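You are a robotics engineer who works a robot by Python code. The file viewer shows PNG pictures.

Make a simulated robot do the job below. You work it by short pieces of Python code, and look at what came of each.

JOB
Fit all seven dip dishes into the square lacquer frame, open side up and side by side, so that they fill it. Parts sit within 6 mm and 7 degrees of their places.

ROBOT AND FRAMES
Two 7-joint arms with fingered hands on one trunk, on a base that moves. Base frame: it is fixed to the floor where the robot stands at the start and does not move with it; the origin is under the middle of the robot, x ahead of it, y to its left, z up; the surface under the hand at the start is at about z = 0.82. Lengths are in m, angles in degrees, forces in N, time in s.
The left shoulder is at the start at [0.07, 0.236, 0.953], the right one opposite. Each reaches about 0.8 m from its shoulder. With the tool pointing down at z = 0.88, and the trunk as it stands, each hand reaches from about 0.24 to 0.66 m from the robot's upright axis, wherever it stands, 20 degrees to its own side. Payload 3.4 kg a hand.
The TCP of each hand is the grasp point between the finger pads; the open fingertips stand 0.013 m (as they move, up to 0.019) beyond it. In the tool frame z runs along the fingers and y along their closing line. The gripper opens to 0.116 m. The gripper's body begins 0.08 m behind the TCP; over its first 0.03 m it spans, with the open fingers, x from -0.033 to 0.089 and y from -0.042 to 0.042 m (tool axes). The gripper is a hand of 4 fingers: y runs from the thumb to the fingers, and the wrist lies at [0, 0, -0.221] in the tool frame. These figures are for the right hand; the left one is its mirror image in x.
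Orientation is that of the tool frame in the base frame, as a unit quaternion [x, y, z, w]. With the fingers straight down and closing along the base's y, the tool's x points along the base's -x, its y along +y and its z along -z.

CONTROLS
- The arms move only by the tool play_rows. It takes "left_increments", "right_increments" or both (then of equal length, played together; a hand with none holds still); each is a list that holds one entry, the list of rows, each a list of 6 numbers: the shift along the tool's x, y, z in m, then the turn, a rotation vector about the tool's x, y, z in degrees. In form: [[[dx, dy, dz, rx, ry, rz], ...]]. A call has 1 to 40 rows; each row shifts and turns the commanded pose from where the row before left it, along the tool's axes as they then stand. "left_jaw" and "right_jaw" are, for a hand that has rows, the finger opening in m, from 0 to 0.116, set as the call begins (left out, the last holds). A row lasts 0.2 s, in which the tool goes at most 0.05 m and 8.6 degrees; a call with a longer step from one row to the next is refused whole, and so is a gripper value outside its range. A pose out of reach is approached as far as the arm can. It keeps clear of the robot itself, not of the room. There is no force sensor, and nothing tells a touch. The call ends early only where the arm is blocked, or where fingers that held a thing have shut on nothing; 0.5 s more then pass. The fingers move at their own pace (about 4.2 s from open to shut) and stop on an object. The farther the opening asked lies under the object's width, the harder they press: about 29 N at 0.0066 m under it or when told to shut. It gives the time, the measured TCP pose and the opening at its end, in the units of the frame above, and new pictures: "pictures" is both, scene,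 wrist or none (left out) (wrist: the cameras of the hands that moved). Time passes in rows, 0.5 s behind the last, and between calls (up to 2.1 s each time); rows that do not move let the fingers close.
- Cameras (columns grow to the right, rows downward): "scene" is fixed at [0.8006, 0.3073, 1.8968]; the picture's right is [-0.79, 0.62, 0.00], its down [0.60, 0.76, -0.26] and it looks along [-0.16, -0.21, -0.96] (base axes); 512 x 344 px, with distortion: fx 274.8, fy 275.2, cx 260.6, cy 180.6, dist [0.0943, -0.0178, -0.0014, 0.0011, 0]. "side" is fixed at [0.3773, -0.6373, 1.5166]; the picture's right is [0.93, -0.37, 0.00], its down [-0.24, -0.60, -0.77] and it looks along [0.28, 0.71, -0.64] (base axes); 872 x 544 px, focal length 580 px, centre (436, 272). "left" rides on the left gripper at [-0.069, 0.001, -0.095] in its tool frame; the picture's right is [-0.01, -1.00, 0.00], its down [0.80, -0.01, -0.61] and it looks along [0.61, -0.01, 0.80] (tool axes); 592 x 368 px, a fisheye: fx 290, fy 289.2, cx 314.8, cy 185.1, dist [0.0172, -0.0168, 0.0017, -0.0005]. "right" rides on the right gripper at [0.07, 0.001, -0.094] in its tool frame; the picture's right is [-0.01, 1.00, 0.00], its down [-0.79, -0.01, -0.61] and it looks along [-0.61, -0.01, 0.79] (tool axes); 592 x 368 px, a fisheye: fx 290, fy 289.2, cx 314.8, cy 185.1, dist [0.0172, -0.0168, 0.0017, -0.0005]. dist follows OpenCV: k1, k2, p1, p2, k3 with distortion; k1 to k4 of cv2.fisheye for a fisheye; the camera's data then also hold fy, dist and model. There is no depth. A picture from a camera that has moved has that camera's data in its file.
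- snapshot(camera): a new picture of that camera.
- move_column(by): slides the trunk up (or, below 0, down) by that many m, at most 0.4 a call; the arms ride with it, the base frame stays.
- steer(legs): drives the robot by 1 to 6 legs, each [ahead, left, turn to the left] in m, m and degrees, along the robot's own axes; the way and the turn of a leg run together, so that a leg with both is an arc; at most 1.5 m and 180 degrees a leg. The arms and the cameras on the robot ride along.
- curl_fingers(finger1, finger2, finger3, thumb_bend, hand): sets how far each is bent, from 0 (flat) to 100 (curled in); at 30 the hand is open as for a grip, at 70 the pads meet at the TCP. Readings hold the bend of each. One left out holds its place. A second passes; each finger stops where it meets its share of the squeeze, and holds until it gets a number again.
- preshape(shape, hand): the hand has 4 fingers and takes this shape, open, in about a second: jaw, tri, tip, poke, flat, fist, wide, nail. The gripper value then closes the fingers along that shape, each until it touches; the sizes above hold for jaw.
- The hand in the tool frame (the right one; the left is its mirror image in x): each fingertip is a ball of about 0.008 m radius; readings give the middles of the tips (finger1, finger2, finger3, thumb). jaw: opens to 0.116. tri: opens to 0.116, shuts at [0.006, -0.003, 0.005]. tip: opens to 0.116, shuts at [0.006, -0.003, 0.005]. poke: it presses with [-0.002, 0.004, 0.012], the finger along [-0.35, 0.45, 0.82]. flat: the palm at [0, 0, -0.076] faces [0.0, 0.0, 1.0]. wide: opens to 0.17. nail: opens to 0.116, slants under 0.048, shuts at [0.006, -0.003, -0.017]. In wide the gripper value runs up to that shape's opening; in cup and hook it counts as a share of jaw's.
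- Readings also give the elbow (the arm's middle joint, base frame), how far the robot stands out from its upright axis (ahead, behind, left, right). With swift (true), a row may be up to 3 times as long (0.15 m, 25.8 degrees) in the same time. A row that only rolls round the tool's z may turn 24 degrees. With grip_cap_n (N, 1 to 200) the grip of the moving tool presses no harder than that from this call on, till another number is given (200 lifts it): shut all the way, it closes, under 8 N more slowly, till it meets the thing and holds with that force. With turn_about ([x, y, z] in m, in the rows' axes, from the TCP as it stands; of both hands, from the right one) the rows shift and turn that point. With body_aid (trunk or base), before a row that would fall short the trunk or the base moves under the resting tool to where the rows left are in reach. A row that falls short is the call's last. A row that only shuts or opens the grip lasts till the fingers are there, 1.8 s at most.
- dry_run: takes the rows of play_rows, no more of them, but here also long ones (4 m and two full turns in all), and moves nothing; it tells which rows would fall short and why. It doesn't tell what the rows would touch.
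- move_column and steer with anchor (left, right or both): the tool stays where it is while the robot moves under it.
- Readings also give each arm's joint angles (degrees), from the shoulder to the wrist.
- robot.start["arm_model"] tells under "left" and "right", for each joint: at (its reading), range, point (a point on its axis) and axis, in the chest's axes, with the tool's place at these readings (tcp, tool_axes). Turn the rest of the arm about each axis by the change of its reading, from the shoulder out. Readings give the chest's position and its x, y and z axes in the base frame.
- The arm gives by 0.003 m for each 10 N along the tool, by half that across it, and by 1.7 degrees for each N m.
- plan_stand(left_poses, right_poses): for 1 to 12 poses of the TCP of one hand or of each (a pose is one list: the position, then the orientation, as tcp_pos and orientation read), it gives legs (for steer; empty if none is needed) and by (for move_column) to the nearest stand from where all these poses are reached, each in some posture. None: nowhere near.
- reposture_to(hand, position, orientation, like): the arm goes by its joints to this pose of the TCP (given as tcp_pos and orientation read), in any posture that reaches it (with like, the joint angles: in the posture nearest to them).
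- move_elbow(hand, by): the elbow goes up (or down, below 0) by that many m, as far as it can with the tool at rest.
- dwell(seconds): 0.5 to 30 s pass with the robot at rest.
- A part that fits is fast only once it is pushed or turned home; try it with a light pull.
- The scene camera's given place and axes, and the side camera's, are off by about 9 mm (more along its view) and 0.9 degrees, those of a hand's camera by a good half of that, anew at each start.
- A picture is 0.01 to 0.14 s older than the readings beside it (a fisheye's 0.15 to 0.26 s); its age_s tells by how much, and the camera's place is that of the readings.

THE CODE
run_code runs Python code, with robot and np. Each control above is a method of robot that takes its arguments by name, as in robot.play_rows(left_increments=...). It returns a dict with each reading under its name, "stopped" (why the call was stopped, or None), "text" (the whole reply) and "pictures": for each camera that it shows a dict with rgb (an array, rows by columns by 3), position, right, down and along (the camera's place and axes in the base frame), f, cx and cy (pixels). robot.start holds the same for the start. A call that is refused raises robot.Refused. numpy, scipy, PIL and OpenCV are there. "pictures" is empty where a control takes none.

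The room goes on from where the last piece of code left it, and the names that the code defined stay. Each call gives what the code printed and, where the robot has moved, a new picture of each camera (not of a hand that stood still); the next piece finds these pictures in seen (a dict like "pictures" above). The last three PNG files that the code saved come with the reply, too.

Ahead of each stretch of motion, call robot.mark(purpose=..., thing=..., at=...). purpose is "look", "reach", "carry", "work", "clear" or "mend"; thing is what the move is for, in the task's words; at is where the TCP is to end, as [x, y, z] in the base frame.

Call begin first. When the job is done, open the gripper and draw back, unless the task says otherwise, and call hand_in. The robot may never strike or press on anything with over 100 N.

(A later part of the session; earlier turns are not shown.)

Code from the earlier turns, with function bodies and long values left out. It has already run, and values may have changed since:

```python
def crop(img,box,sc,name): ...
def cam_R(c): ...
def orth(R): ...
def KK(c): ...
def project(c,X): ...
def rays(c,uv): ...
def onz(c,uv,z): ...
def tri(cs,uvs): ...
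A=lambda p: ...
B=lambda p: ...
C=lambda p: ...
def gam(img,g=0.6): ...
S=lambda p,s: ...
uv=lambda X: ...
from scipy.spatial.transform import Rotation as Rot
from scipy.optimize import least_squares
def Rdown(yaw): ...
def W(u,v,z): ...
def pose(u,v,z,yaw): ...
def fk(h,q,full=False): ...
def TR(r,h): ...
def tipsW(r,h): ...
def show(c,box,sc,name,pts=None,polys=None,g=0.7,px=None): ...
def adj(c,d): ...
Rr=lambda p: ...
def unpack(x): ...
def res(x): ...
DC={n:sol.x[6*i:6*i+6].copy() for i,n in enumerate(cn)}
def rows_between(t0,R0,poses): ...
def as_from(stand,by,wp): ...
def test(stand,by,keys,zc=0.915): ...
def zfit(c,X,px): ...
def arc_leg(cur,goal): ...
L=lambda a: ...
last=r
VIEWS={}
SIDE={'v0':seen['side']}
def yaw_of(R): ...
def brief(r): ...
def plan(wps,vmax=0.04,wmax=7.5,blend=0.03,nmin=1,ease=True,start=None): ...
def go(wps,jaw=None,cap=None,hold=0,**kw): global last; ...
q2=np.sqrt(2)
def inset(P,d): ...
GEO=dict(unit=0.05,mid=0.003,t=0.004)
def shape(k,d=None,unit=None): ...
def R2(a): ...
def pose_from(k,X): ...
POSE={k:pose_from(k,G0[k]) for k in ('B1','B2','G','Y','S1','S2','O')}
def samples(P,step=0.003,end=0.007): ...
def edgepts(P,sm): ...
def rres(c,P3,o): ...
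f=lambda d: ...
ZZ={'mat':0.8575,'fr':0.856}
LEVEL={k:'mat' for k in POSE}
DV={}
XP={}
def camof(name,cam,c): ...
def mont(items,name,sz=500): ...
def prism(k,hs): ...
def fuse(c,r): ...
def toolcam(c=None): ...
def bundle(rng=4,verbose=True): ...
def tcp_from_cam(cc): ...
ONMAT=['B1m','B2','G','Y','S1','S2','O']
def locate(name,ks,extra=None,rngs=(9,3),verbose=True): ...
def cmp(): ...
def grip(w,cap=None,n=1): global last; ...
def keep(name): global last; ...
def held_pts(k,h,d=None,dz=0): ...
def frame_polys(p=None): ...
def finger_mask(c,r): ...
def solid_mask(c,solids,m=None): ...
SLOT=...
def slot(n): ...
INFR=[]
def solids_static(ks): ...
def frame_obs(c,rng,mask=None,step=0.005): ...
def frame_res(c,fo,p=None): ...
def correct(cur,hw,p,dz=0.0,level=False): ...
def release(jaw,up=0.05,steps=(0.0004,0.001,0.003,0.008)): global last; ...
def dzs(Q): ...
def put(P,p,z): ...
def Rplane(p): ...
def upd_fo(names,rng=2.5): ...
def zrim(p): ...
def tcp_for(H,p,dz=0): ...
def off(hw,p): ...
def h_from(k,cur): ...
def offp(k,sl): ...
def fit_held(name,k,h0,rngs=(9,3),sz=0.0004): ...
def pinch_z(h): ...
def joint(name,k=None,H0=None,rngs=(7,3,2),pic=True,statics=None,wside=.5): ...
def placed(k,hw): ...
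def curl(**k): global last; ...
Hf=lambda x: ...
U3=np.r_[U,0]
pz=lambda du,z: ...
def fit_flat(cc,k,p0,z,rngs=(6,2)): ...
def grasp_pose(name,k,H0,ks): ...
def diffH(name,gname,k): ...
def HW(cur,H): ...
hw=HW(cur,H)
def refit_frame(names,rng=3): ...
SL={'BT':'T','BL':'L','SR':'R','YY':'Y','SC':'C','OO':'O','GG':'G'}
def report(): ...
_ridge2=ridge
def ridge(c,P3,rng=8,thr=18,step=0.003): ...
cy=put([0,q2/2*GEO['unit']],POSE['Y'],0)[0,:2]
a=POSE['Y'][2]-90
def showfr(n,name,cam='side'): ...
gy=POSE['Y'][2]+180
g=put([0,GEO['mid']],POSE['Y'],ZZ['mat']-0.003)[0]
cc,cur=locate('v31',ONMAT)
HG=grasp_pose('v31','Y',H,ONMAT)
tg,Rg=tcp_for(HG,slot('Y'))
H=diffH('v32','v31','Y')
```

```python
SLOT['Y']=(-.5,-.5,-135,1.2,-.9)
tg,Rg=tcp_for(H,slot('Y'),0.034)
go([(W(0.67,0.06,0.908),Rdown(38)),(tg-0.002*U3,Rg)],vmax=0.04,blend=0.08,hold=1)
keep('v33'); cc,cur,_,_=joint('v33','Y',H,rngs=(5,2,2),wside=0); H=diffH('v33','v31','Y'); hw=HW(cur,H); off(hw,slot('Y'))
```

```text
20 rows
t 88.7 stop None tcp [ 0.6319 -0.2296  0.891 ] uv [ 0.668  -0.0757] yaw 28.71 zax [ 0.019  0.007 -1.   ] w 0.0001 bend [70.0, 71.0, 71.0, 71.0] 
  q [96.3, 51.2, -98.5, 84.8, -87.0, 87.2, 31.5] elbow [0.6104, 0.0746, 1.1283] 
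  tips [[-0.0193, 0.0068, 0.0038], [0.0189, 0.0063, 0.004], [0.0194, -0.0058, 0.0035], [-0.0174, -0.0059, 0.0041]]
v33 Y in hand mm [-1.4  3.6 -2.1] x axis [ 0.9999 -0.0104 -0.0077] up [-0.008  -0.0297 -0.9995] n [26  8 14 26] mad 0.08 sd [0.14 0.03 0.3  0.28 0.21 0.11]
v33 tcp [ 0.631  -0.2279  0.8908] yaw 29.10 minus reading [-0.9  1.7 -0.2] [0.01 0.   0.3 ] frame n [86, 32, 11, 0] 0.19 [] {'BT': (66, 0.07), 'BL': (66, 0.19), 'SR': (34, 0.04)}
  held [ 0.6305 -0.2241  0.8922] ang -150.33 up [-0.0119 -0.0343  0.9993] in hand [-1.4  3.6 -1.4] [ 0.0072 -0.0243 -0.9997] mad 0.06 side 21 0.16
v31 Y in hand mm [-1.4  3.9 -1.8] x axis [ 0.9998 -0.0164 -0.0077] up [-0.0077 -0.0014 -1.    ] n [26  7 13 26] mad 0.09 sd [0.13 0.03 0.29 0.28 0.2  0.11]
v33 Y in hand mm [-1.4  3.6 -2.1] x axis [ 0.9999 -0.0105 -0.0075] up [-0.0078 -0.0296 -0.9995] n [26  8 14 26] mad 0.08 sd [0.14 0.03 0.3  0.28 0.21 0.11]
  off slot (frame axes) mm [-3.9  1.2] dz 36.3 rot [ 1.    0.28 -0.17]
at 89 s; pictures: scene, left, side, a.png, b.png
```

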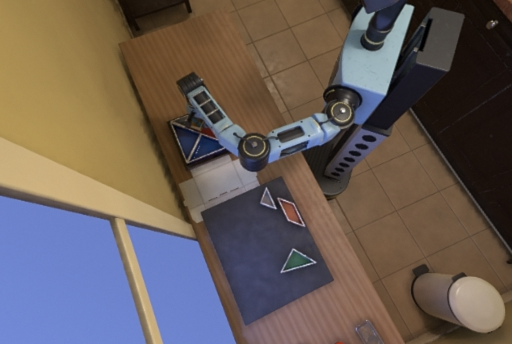

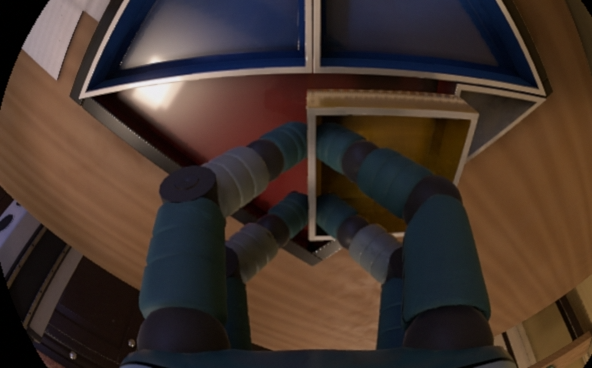

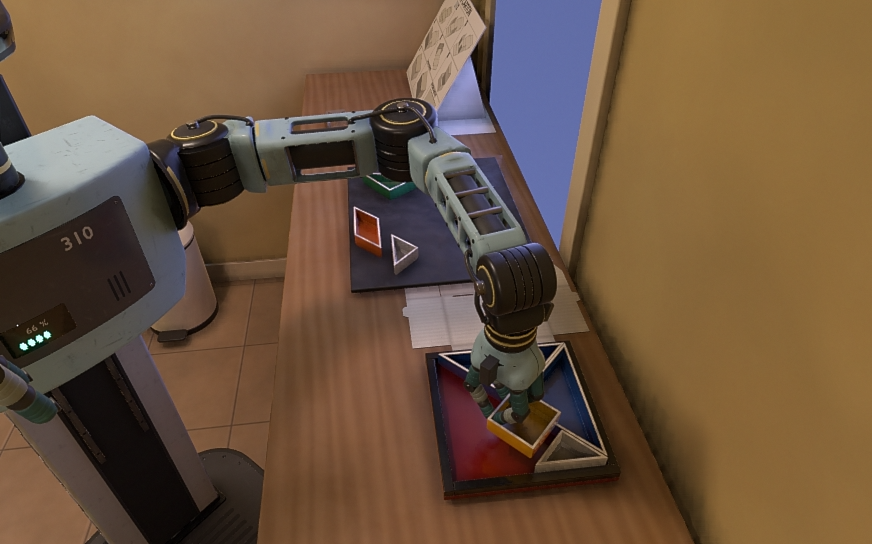

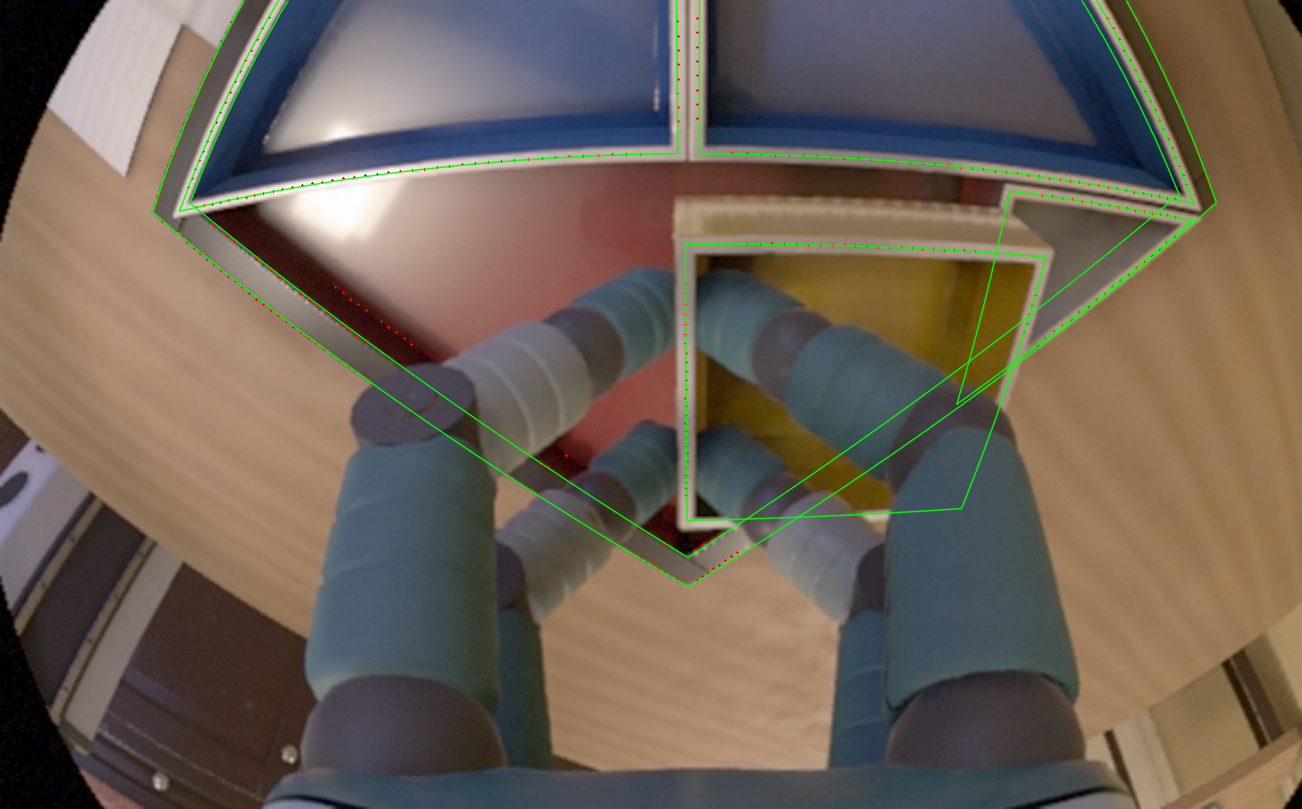

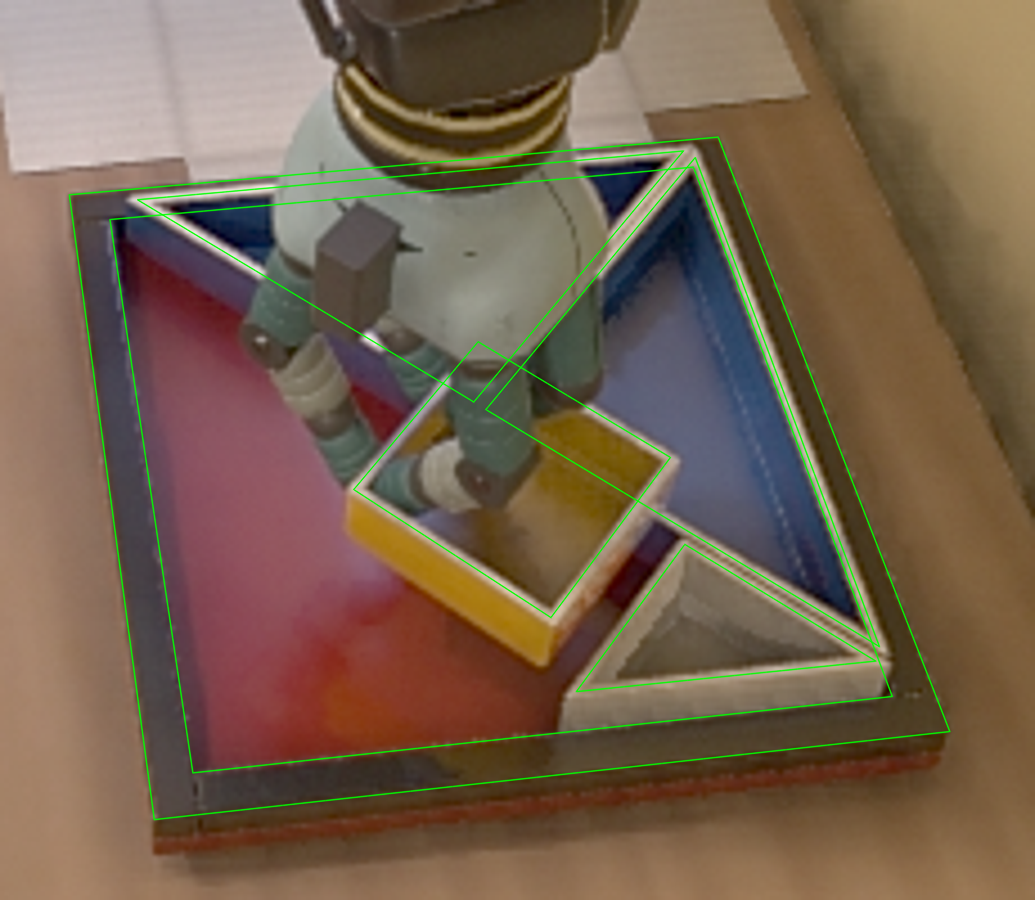

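```python
tg,Rg=tcp_for(H,slot('Y'),-0.001); print(tg-cur[0])
go([(tg+[0,0,0.014]-0.003*U3,Rg),(tg+[0,0,0.004]+0.0007*U3,Rg),(tg+0.0007*U3,Rg)],vmax=0.008,wmax=1.5,blend=0.004,start=cur,hold=2)
keep('v34'); cc,cur,_,_=joint('v34','Y',H,rngs=(4,2,2),wside=0); H=diffH('v34','v31','Y'); hw=HW(cur,H); off(hw,slot('Y'))
```

```text
[ 0.0035 -0.0022 -0.0372]
10 rows
t 90.7 stop None tcp [ 0.6347 -0.2325  0.855 ] uv [ 0.6714 -0.0779] yaw 28.72 zax [ 0.022 -0.015 -1.   ] w 0.0001 bend [70.0, 71.0, 71.0, 71.0] 
  q [92.3, 51.4, -99.4, 84.4, -89.2, 81.7, 31.3] elbow [0.6134, 0.0742, 1.1171] 
  tips [[-0.0193, 0.0068, 0.0038], [0.0189, 0.0063, 0.004], [0.0188, -0.0075, 0.0031], [-0.0174, -0.0059, 0.0041]]
v34 Y in hand mm [-1.3  3.6 -1.9] x axis [ 0.9999 -0.0122 -0.0075] up [-0.0078 -0.0245 -0.9997] n [26  6 14 26] mad 0.07 sd [0.13 0.03 0.29 0.27 0.2  0.11]
v34 tcp [ 0.6347 -0.2302  0.854 ] yaw 28.82 minus reading [-0.   2.3 -1. ] [0.03 0.06 0.07] frame n [91, 47, 27, 0] 0.12 [] {'BT': (48, 0.07), 'BL': (70, 0.12), 'SR': (44, 0.08)}
  held [ 0.6342 -0.2264  0.8555] ang -150.50 up [-0.0142 -0.0088  0.9999] in hand [-1.4  3.6 -1.5] [ 0.0052 -0.0221 -0.9997] mad 0.09 side 26 0.06
v31 Y in hand mm [-1.4  3.9 -1.8] x axis [ 0.9998 -0.0164 -0.0077] up [-0.0077 -0.0014 -1.    ] n [26  7 13 26] mad 0.09 sd [0.13 0.03 0.29 0.28 0.2  0.11]
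v34 Y in hand mm [-1.3  3.6 -1.9] x axis [ 0.9999 -0.0122 -0.0073] up [-0.0076 -0.0243 -0.9997] n [26  6 14 26] mad 0.08 sd [0.13 0.03 0.29 0.27 0.2  0.11]
  off slot (frame axes) mm [ 0.2 -0.2] dz -0.8 rot [-0.56 -0.05 -0.38]
at 91 s; pictures: scene, left, side, a.png, b.png
```

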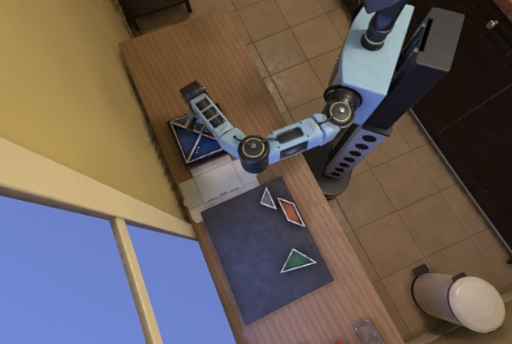

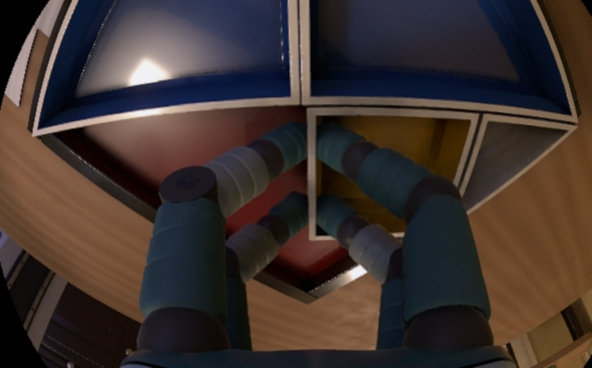

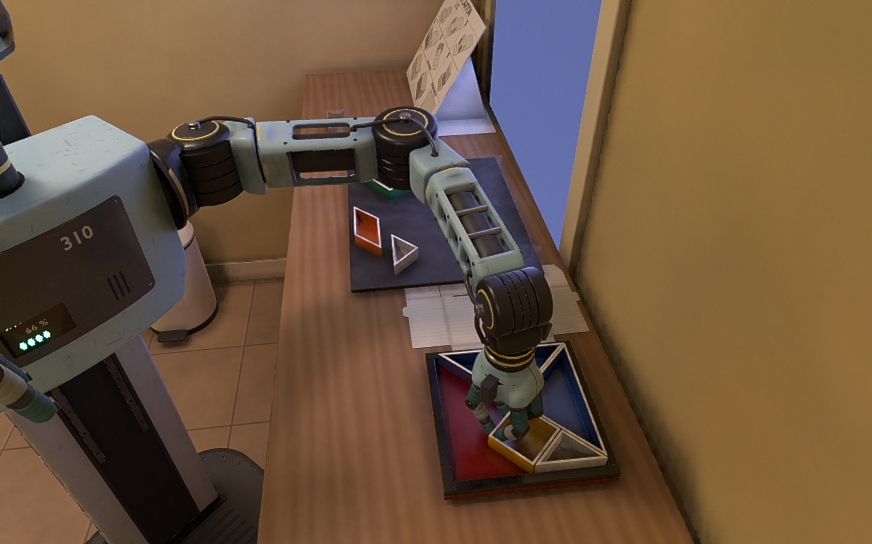

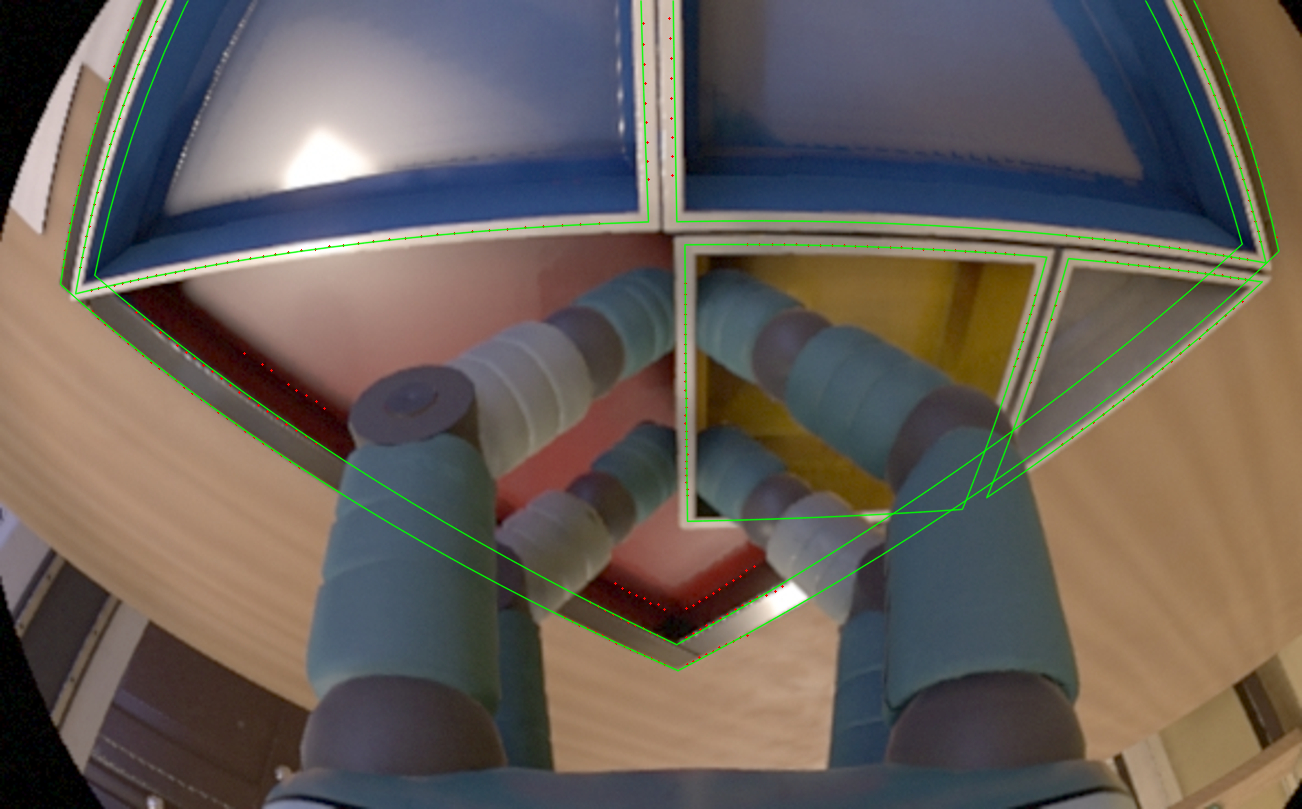

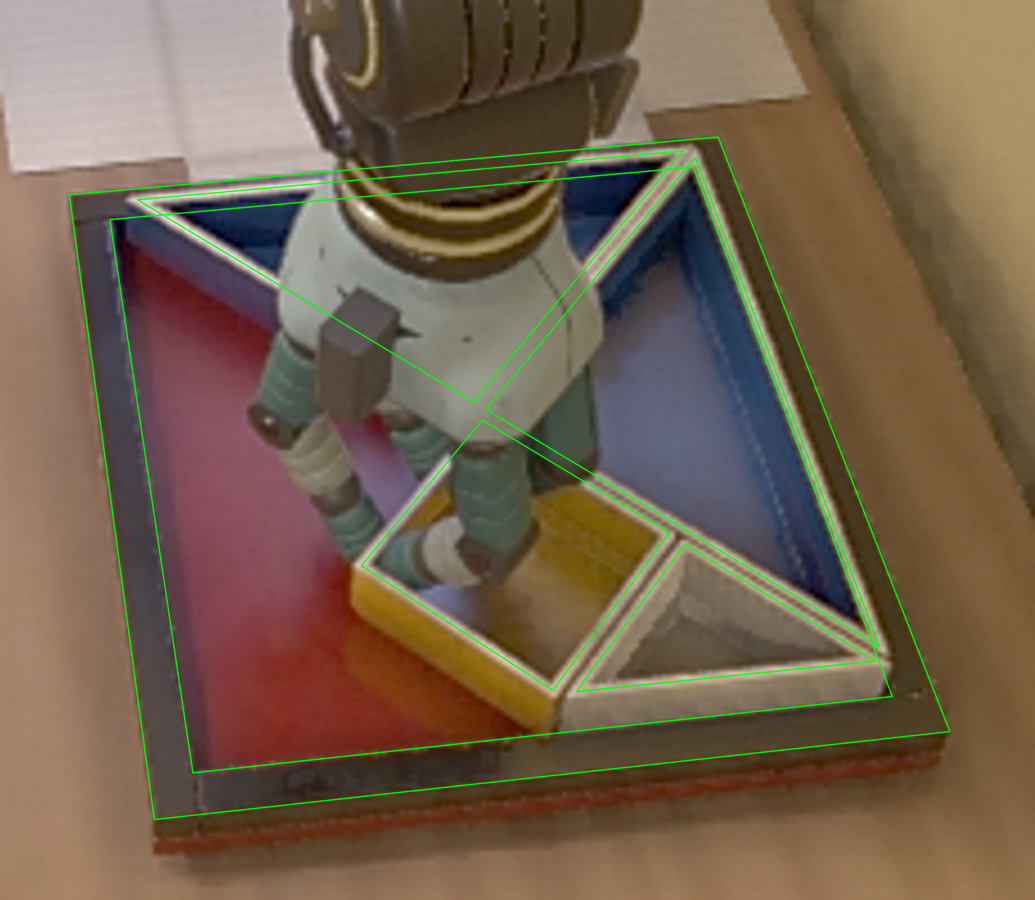

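```python
robot.mark(purpose='clear',thing='yellow square dip dish',at=L(cur[0]+[0,0,0.055]))
release(0.015,0.055,steps=(0.0003,0.0007,0.003,0.008))
placed('YY',hw)
keep('v35'); cc,cur,_,_=joint('v35',rngs=(4,2),pic=False); SIDE.pop('v35')
refit_frame(['v35'],3); showfr('v35','a.png','left')
TILT=32
def Rlean(y,a=TILT): return Rdown(y)@Rot.from_euler('y',-a,degrees=True).as_matrix()
gy=POSE['S1'][2]+180; Rs=Rlean(gy); TB=np.array([0.019,0,0.004])
print('B lower by',(Rs@[-.019,0,0]-Rs@[.019,0,0])[2],'wrist',uv(Rs@[0,0,-.221]))
def clear(k_in,t,R,w,others):
    out={}
    for nm,x,sg in (('f1',-.019,1),('f2',.019,1),('f3',.019,-1),('th',-.019,-1)):
        a=w/2+.008; ch=np.linspace([x,sg*a,.0045],[x,sg*np.interp(a,[.006,.019,.066],[.037,.046,.061]),-.033],30)@R.T+t; rad=np.linspace(.008,.0105,30)
        for k in [k_in]+others:
            P=put(shape(k),POSE[k],ZZ[LEVEL[k]]); sm=samples(P,.001,0); X,_=edgepts(P,sm)
            d=np.hypot(np.maximum(np.linalg.norm(ch[:,None,:2]-X[None,:,:2],axis=2)-.0015,0),np.maximum(ch[:,None,2]-X[None,:,2],0))-rad[:,None]
            e=[round(float(d[:,sm[:,0]==i].min()*1e3),1) for i in range(len(P))]
            if min(e)<9: out[nm,k]=e
    return out
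for s_ in (0,0.002):
    p=put([s_,GEO['mid']],POSE['S1'],ZZ['mat']-0.0058)[0]; g=p-Rs@TB; print(s_,uv(p),clear('S1',g,Rs,0.012,['O']))
pc=put([0.002,GEO['mid']],slot('C'),ZZ['fr']-0.0058)[0]-Rs@TB
t0,R0=TR(last,'left')
print(robot.dry_run(left_increments=[rows_between(t0,R0,[(g+[0,0,.045],Rs),(g,Rs),(g+[0,0,.05],Rs),(pc+[0,0,.04],Rs),(pc,Rs),(pc+[0,0,.06],Rs)])])['text'])
```

```text
t 93.3 stop None tcp [ 0.6355 -0.233   0.9083] uv [ 0.6723 -0.0782] yaw 28.72 zax [ 0.02  -0.015 -1.   ] w 0.0166 bend [65.0, 65.0, 65.0, 64.0] 
  q [96.9, 51.7, -96.6, 84.6, -87.0, 88.3, 30.9] elbow [0.6127, 0.077, 1.1347] 
  tips [[-0.0189, 0.016, 0.0041], [0.0191, 0.0161, 0.0043], [0.0182, -0.0162, 0.0042], [-0.0175, -0.0154, 0.004]]
v35 tcp [ 0.6356 -0.2309  0.9059] yaw 28.79 minus reading [ 0.1  2.1 -2.4] [-0.01 -0.06 -0.01] frame n [86, 38, 22, 0] 0.16 [] {'BT': (67, 0.08), 'BL': (62, 0.26), 'SR': (48, 0.08), 'YY': (54, 0.23)}
frame [  0.6633  -0.2079 -15.0597   0.8407   0.1012   0.1137] [0.0016 0.0116] [{'BT': 67, 'BL': 62, 'SR': 48, 'YY': 54}]
  BT centre off ideal place mm [ 0.3 -1.6] deg -0.25
  BL centre off ideal place mm [ 1.6 -2.3] deg -0.16
  SR centre off ideal place mm [ 1.5 -1.9] deg -0.64
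  YY centre off ideal place mm [ 1.8 -1.7] deg -0.57
B lower by 0.020136932040861786 wrist [[-0.0034 -0.1171]]
0 [[0.5574 0.3128]] {('f1', 'O'): [8.4, 62.5, 48.5, 16.4], ('f2', 'S1'): [4.5, 31.2, 30.8], ('f2', 'O'): [4.0, 93.0, 65.3, 4.8], ('f3', 'S1'): [4.5, -0.3, 8.7], ('th', 'S1'): [10.8, 30.2, 6.1]}
0.002 [[0.5573 0.3108]] {('f1', 'O'): [8.4, 64.5, 49.5, 15.4], ('f2', 'S1'): [4.5, 29.8, 32.3], ('f2', 'O'): [5.7, 95.0, 66.9, 6.5], ('f3', 'S1'): [4.5, -1.2, 10.1], ('th', 'S1'): [10.8, 29.1, 6.1]}
left hand would fall short: row 4, 5, 6 (row 4: joint 1, 2 at its end (1 is at the shoulder); short by 0.02 m and 0.0 degrees; another posture of the arm reaches the last pose; with body_aid the robot looks for a place from which the rows are in reach)
left fingertips at the last pose, as now bent (base frame): [[0.609, -0.161, 0.931], [0.601, -0.191, 0.91], [0.632, -0.2, 0.911], [0.64, -0.17, 0.931]]
at 93 s; pictures: scene, left, side, a.png
```

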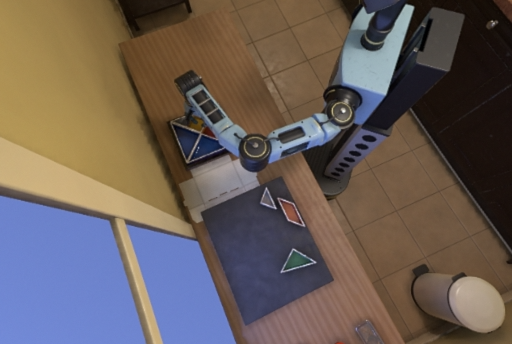

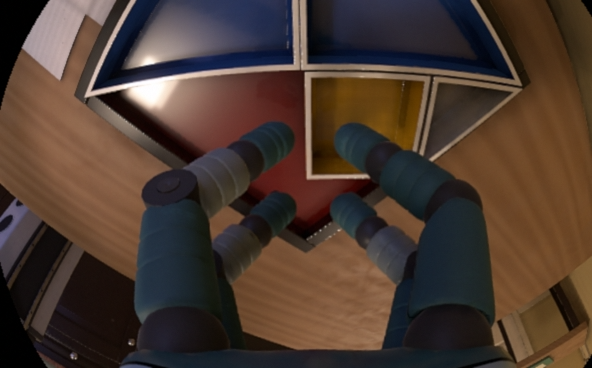

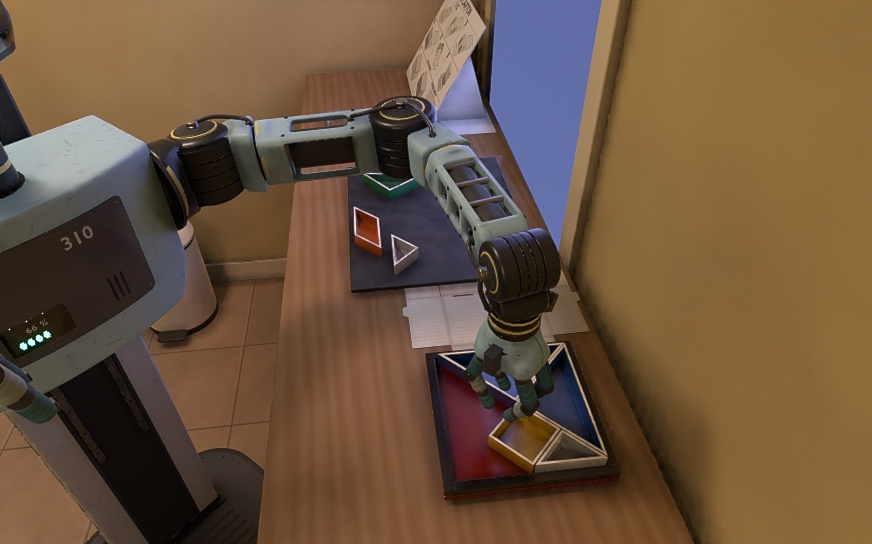

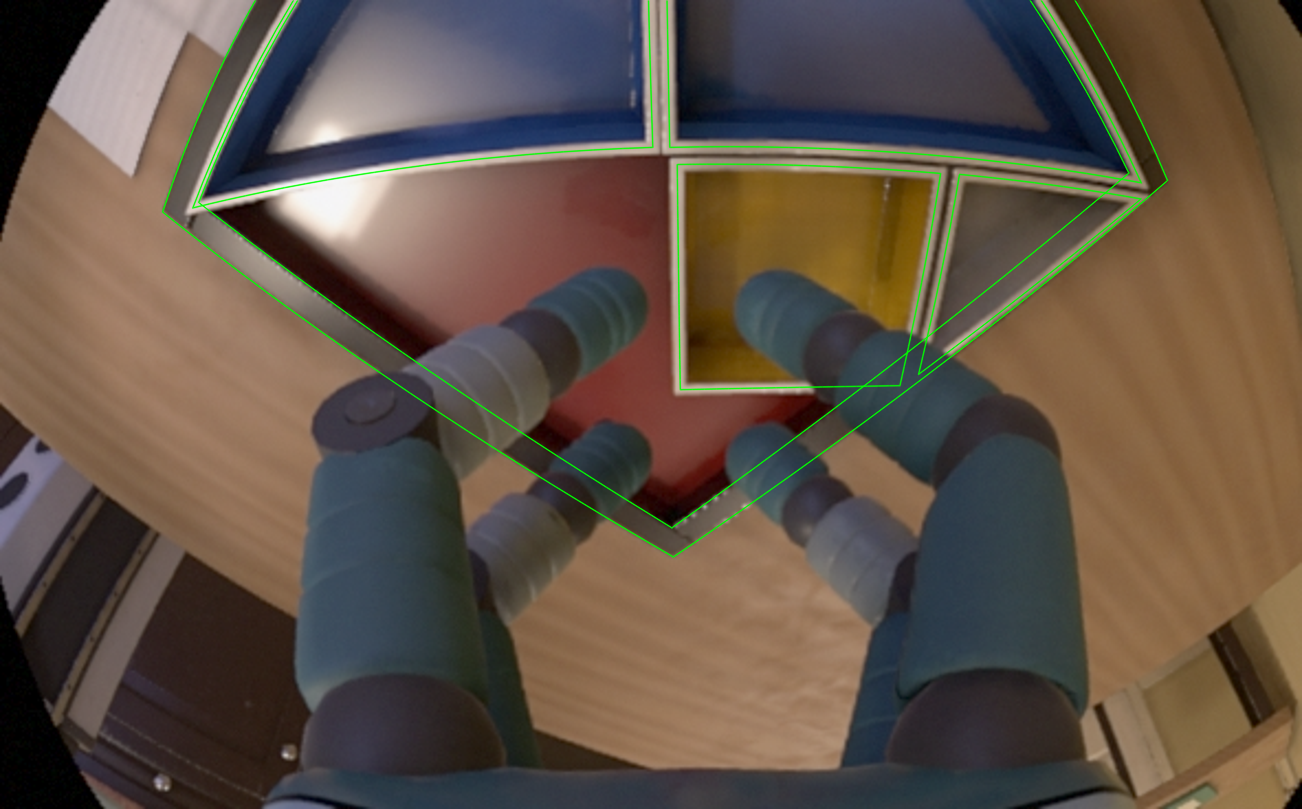

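```python
for s_,w,d in ((-0.002,0.009,0.005),(-0.003,0.009,0.005),(-0.002,-0.003,0.006)):
    p=put([s_,GEO['mid']],POSE['S1'],ZZ['mat']-d)[0]; g=p-Rs@TB; print(s_,w,clear('S1',g,Rs,w,['O']))
p=put([-0.002,GEO['mid']],POSE['S1'],ZZ['mat']-0.005)[0]; g=p-Rs@TB
# parallelogram: near long wall; medium: leg that ends at the frame's near wall
un=GEO['unit']; print(POSE['O'],POSE['G'])
for xo in (0.034,0.037,0.040):
    gO=put([xo,un-GEO['mid']],POSE['O'],ZZ['mat']-0.001)[0]; print(xo,uv(gO),clear('O',gO,Rdown(POSE['O'][2]),0.012,[]))
def legpt(s_,sg): return np.array([0,q2*un])+np.array([sg,-1])/q2*s_+np.array([-sg,-1])/q2*GEO['mid']
for s_ in (0.035,0.037,0.039):
    gG=put(legpt(s_,1),POSE['G'],ZZ['mat']-0.001)[0]; print(s_,uv(gG),clear('G',gG,Rdown(POSE['G'][2]-45),0.012,[]))
pO=put([0.037,un-GEO['mid']],slot('O'),ZZ['fr'])[0]; pG=put(legpt(.037,1),slot('G'),ZZ['fr'])[0]; print(uv(pO),uv(pG))
def dry_from(stand,poses):
    b=last['robot x, y, heading']; Rc=Rot.from_euler('z',b[2]-(stand[2]-13.5),degrees=True).as_matrix(); t0,R0=TR(last,'left')
    ps=[(Rc@(t-W(stand[0],stand[1],0))+[b[0],b[1],0],Rc@R) for t,R in poses]
    print(stand,robot.dry_run(left_increments=[rows_between(t0,R0,ps)])['text'].split('\n')[0][:220])
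def cyc(a,Ra,b,Rb): z=np.array([0,0,.05]); return [(a+z,Ra),(a,Ra),(a+z,Ra),(b+z,Rb),(b,Rb),(b+z,Rb)]
seq=cyc(g,Rs,pc,Rs)+cyc(gO,Rdown(75),pO,Rdown(75))+cyc(gG,Rdown(111),pG,Rdown(75))
for st in [(0.085,0.105,-28),(0.085,0.07,-22),(0.085,0.04,-22),(0.085,0.02,-15),(0.085,0.0,-25),(0.085,0.0,-10)]: dry_from(st,seq)
```

```text
-0.002 0.009 {('f2', 'S1'): [3.0, 31.6, 28.4], ('f2', 'O'): [3.0, 91.2, 64.5, 3.8], ('f3', 'S1'): [3.0, 1.8, 8.5], ('th', 'S1'): [10.5, 32.3, 6.9]}
-0.003 0.009 {('f2', 'S1'): [3.0, 32.3, 27.7], ('f2', 'O'): [2.1, 90.2, 63.7, 3.0], ('f3', 'S1'): [3.0, 2.2, 7.8], ('th', 'S1'): [10.5, 32.9, 7.0]}
-0.002 -0.003 {('f1', 'S1'): [6.8, 51.7, 8.8], ('f2', 'S1'): [-3.0, 27.3, 24.1], ('f2', 'O'): [6.0, 92.1, 67.3, 6.8], ('f3', 'S1'): [-3.0, 3.3, 11.8], ('th', 'S1'): [6.8, 33.4, 5.9]}
[ 0.6082  0.2313 75.4605] [  0.6998   0.4296 156.0286]
0.034 [[0.4909 0.4017]] {('f1', 'O'): [49.1, 28.8, 4.5, 44.2], ('f2', 'O'): [48.9, 55.7, 4.5, 10.2], ('f3', 'O'): [10.5, 29.1, 4.5, 10.2], ('th', 'O'): [11.0, 3.7, 4.5, 44.2]}
0.037 [[0.491  0.4047]] {('f1', 'O'): [49.4, 26.7, 4.5, 47.1], ('f2', 'O'): [48.9, 53.5, 4.5, 12.4], ('f3', 'O'): [10.5, 26.6, 4.5, 12.4], ('th', 'O'): [11.8, 1.9, 4.5, 47.1]}
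0.04 [[0.491  0.4077]] {('f1', 'O'): [49.8, 24.6, 4.5, 50.0], ('f2', 'O'): [48.9, 51.4, 4.5, 14.8], ('f3', 'O'): [10.5, 24.1, 4.5, 14.8], ('th', 'O'): [12.9, 0.1, 4.5, 50.0]}
0.035 [[0.5498 0.5421]] {('f1', 'G'): [28.1, 4.5, 43.7], ('f2', 'G'): [55.0, 4.5, 9.8], ('f3', 'G'): [26.0, 4.5, 3.4], ('th', 'G'): [3.1, 4.5, 41.3]}
0.037 [[0.5487 0.5438]] {('f1', 'G'): [26.7, 4.5, 45.6], ('f2', 'G'): [53.5, 4.5, 11.2], ('f3', 'G'): [24.8, 4.5, 5.4], ('th', 'G'): [1.9, 4.5, 43.3]}
0.039 [[0.5475 0.5454]] {('f1', 'G'): [25.3, 4.5, 47.5], ('f2', 'G'): [52.1, 4.5, 12.8], ('f3', 'G'): [23.6, 4.5, 7.4], ('th', 'G'): [0.7, 4.5, 45.3]}
[[ 0.5964 -0.0069]] [[ 0.594  -0.1081]]
(0.085, 0.105, -28) left hand would fall short: row 5 (row 5: the arm is stretched; short by 0.041 m and 0.0 degrees; another posture of the arm reaches the last pose; with body_aid the robot looks for a place from which the rows are in rea
(0.085, 0.07, -22) left hand would fall short: row 5, 6 (row 5: the arm is stretched; short by 0.03 m and 0.0 degrees; another posture of the arm reaches the last pose; with body_aid the robot looks for a place from which the rows are in r
(0.085, 0.04, -22) every row is in reach
(0.085, 0.02, -15) every row is in reach
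(0.085, 0.0, -25) left hand would fall short: row 4, 5, 6, 7, 16, 17, 18 (row 4: joint 6 at its end (1 is at the shoulder); short by 0.337 m and 0.0 degrees; another posture of the arm reaches the last pose; with body_aid the robot looks 
(0.085, 0.0, -10) left hand would fall short: row 4, 5, 6 (row 4: joint 2 at its end (1 is at the shoulder); short by 0.004 m and 0.0 degrees; another posture of the arm reaches the last pose; with body_aid the robot looks for a place fro
at 93 s; pictures: scene, side
```

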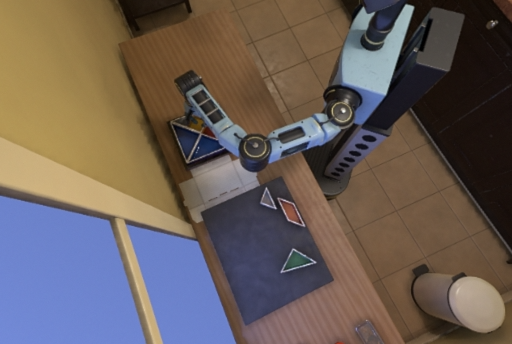

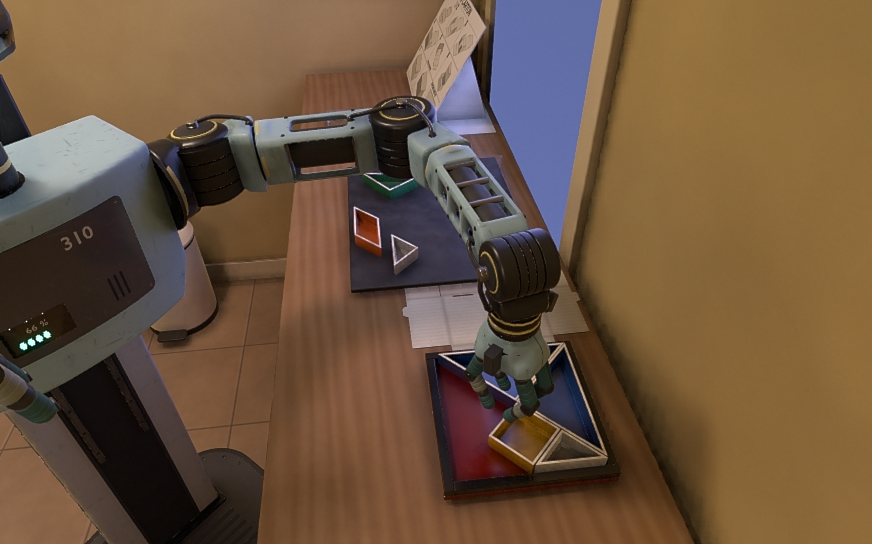

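```python
def dry_ok(stand,poses):
    b=last['robot x, y, heading']; Rc=Rot.from_euler('z',b[2]-(stand[2]-13.5),degrees=True).as_matrix(); t0,R0=TR(last,'left')
    ps=[(Rc@(t-W(stand[0],stand[1],0))+[b[0],b[1],0],Rc@R) for t,R in poses]
    tx=robot.dry_run(left_increments=[rows_between(t0,R0,ps)])['text'].split('\n')[0]
    return 'ok' if 'every row' in tx else tx[tx.find('(row'):].replace(' (1 is at the shoulder)','')[:52]
for hd in (-28,-24,-20,-16):
    for v in (0.0,0.015,0.03,0.045): print(hd,v,dry_ok((0.09,v,hd),seq))
```

```text
-28 0.0 (row 4: joint 6 at its end; short by 0.311 m and 0.0
-28 0.015 (row 4: joint 6 at its end; short by 0.324 m and 0.0
-28 0.03 (row 4: joint 6 at its end; short by 0.335 m and 0.0
-28 0.045 (row 4: joint 6 at its end; short by 0.347 m and 0.0
-24 0.0 (row 4: joint 6 at its end; short by 0.344 m and 0.0
-24 0.015 (row 4: joint 6 at its end; short by 0.359 m and 0.0
-24 0.03 (row 4: joint 6 at its end; short by 0.372 m and 0.0
-24 0.045 ok
-20 0.0 ok
-20 0.015 ok
-20 0.03 ok
-20 0.045 ok
-16 0.0 ok
-16 0.015 ok
-16 0.03 ok
-16 0.045 (row 4: joint 2 at its end; short by 0.006 m and 0.0
at 93 s; pictures: scene, side
```

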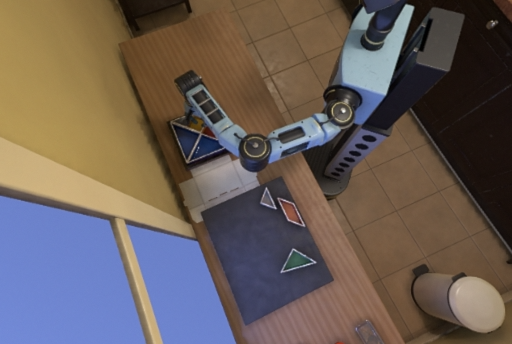

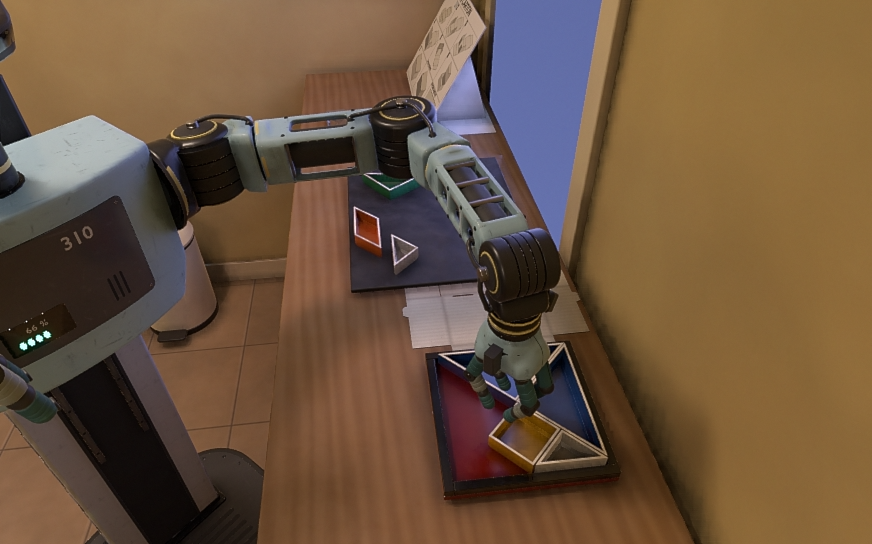

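```python
robot.mark(purpose='reach',thing='second small white dip dish',at=L(g))
leg=arc_leg(last['robot x, y, heading'],list(W(0.09,0.012,0)[:2])+[-32.3]); print(leg)
last=robot.steer(legs=[leg]); brief(last); print(last['robot x, y, heading'],uv(np.array(last['robot x, y, heading'])))
assert not last['stopped']
t0,R0=TR(last,'left'); print(robot.dry_run(left_increments=[rows_between(t0,R0,seq)])['text'])
go([(g+[0,0,0.035],Rs)],jaw=0.009,vmax=0.035,hold=1)
keep('v36'); cc,cur=locate('v36',ONMAT)
show(cc,(0,0,592,368),2.2,'a.png',polys=[put(shape(k),POSE[k],ZZ[LEVEL[k]]) for k in ONMAT])
SIDE['s36']=robot.snapshot(camera='side')['pictures']['side']
refit_frame(['v35','s36'],3); showfr('s36','b.png')
t0,R0=TR(last,'left'); print(robot.dry_run(left_increments=[rows_between(t0,R0,seq[1:])])['text'])
```

```text
[0.05254076826650164, -0.07465088482626184, 27.200000000000003]
t 95.5 stop None tcp [ 0.703  -0.0493  0.9095] uv [0.6951 0.1162] yaw 55.70 zax [ 0.026 -0.002 -1.   ] w 0.0166 bend [65.0, 65.0, 65.0, 64.0] 
  q [96.9, 51.7, -96.5, 84.5, -87.0, 88.4, 30.9] elbow [0.5413, 0.2134, 1.1335] 
  tips [[-0.0189, 0.016, 0.0041], [0.0191, 0.0161, 0.0043], [0.0182, -0.0162, 0.0042], [-0.0175, -0.0154, 0.004]]
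[0.0884, -0.0065, -32.8] [[0.0875 0.0143]]
every row is in reach
left fingertips at the last pose, as now bent (base frame): [[0.54, -0.221, 0.9], [0.531, -0.257, 0.9], [0.561, -0.266, 0.901], [0.571, -0.23, 0.901]]
11 rows
t 98.0 stop None tcp [0.6189 0.1898 0.8993] uv [0.5575 0.329 ] yaw 74.63 zax [ 0.14   0.508 -0.85 ] w 0.0086 bend [67.0, 67.0, 67.0, 67.0] 
  q [98.3, 85.5, -103.2, 123.8, -110.9, 111.5, 52.9] elbow [0.4594, 0.358, 1.1159] 
  tips [[-0.0198, 0.0119, 0.0049], [0.0191, 0.0128, 0.0047], [0.0192, -0.0123, 0.0052], [-0.0183, -0.0117, 0.0036]]
v36 seen tcp [0.6211 0.1894 0.9001] yaw 74.65 zax [ 0.1435  0.5041 -0.8516] minus reading mm [ 2.2 -0.4  0.8] {'S1': (49, 0.08), 'O': (58, 0.07)}
frame [  0.6632  -0.2076 -15.102    0.8406   0.1012   0.1137] [0.0011 0.0123] [{'BT': 67, 'BL': 62, 'SR': 48, 'YY': 54}, {'BT': 58, 'BL': 98, 'SR': 41, 'YY': 54}]
  BT centre off ideal place mm [ 0.1 -1. ] deg -0.11
  BL centre off ideal place mm [ 1.3 -1.9] deg -0.03
  SR centre off ideal place mm [ 1.4 -1.4] deg -0.58
  YY centre off ideal place mm [ 1.7 -1.2] deg -0.48
every row is in reach
left fingertips at the last pose, as now bent (base frame): [[0.546, -0.222, 0.901], [0.536, -0.259, 0.901], [0.56, -0.265, 0.901], [0.569, -0.23, 0.902]]
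at 98 s; pictures: scene, right, left, side, a.png, b.png
```

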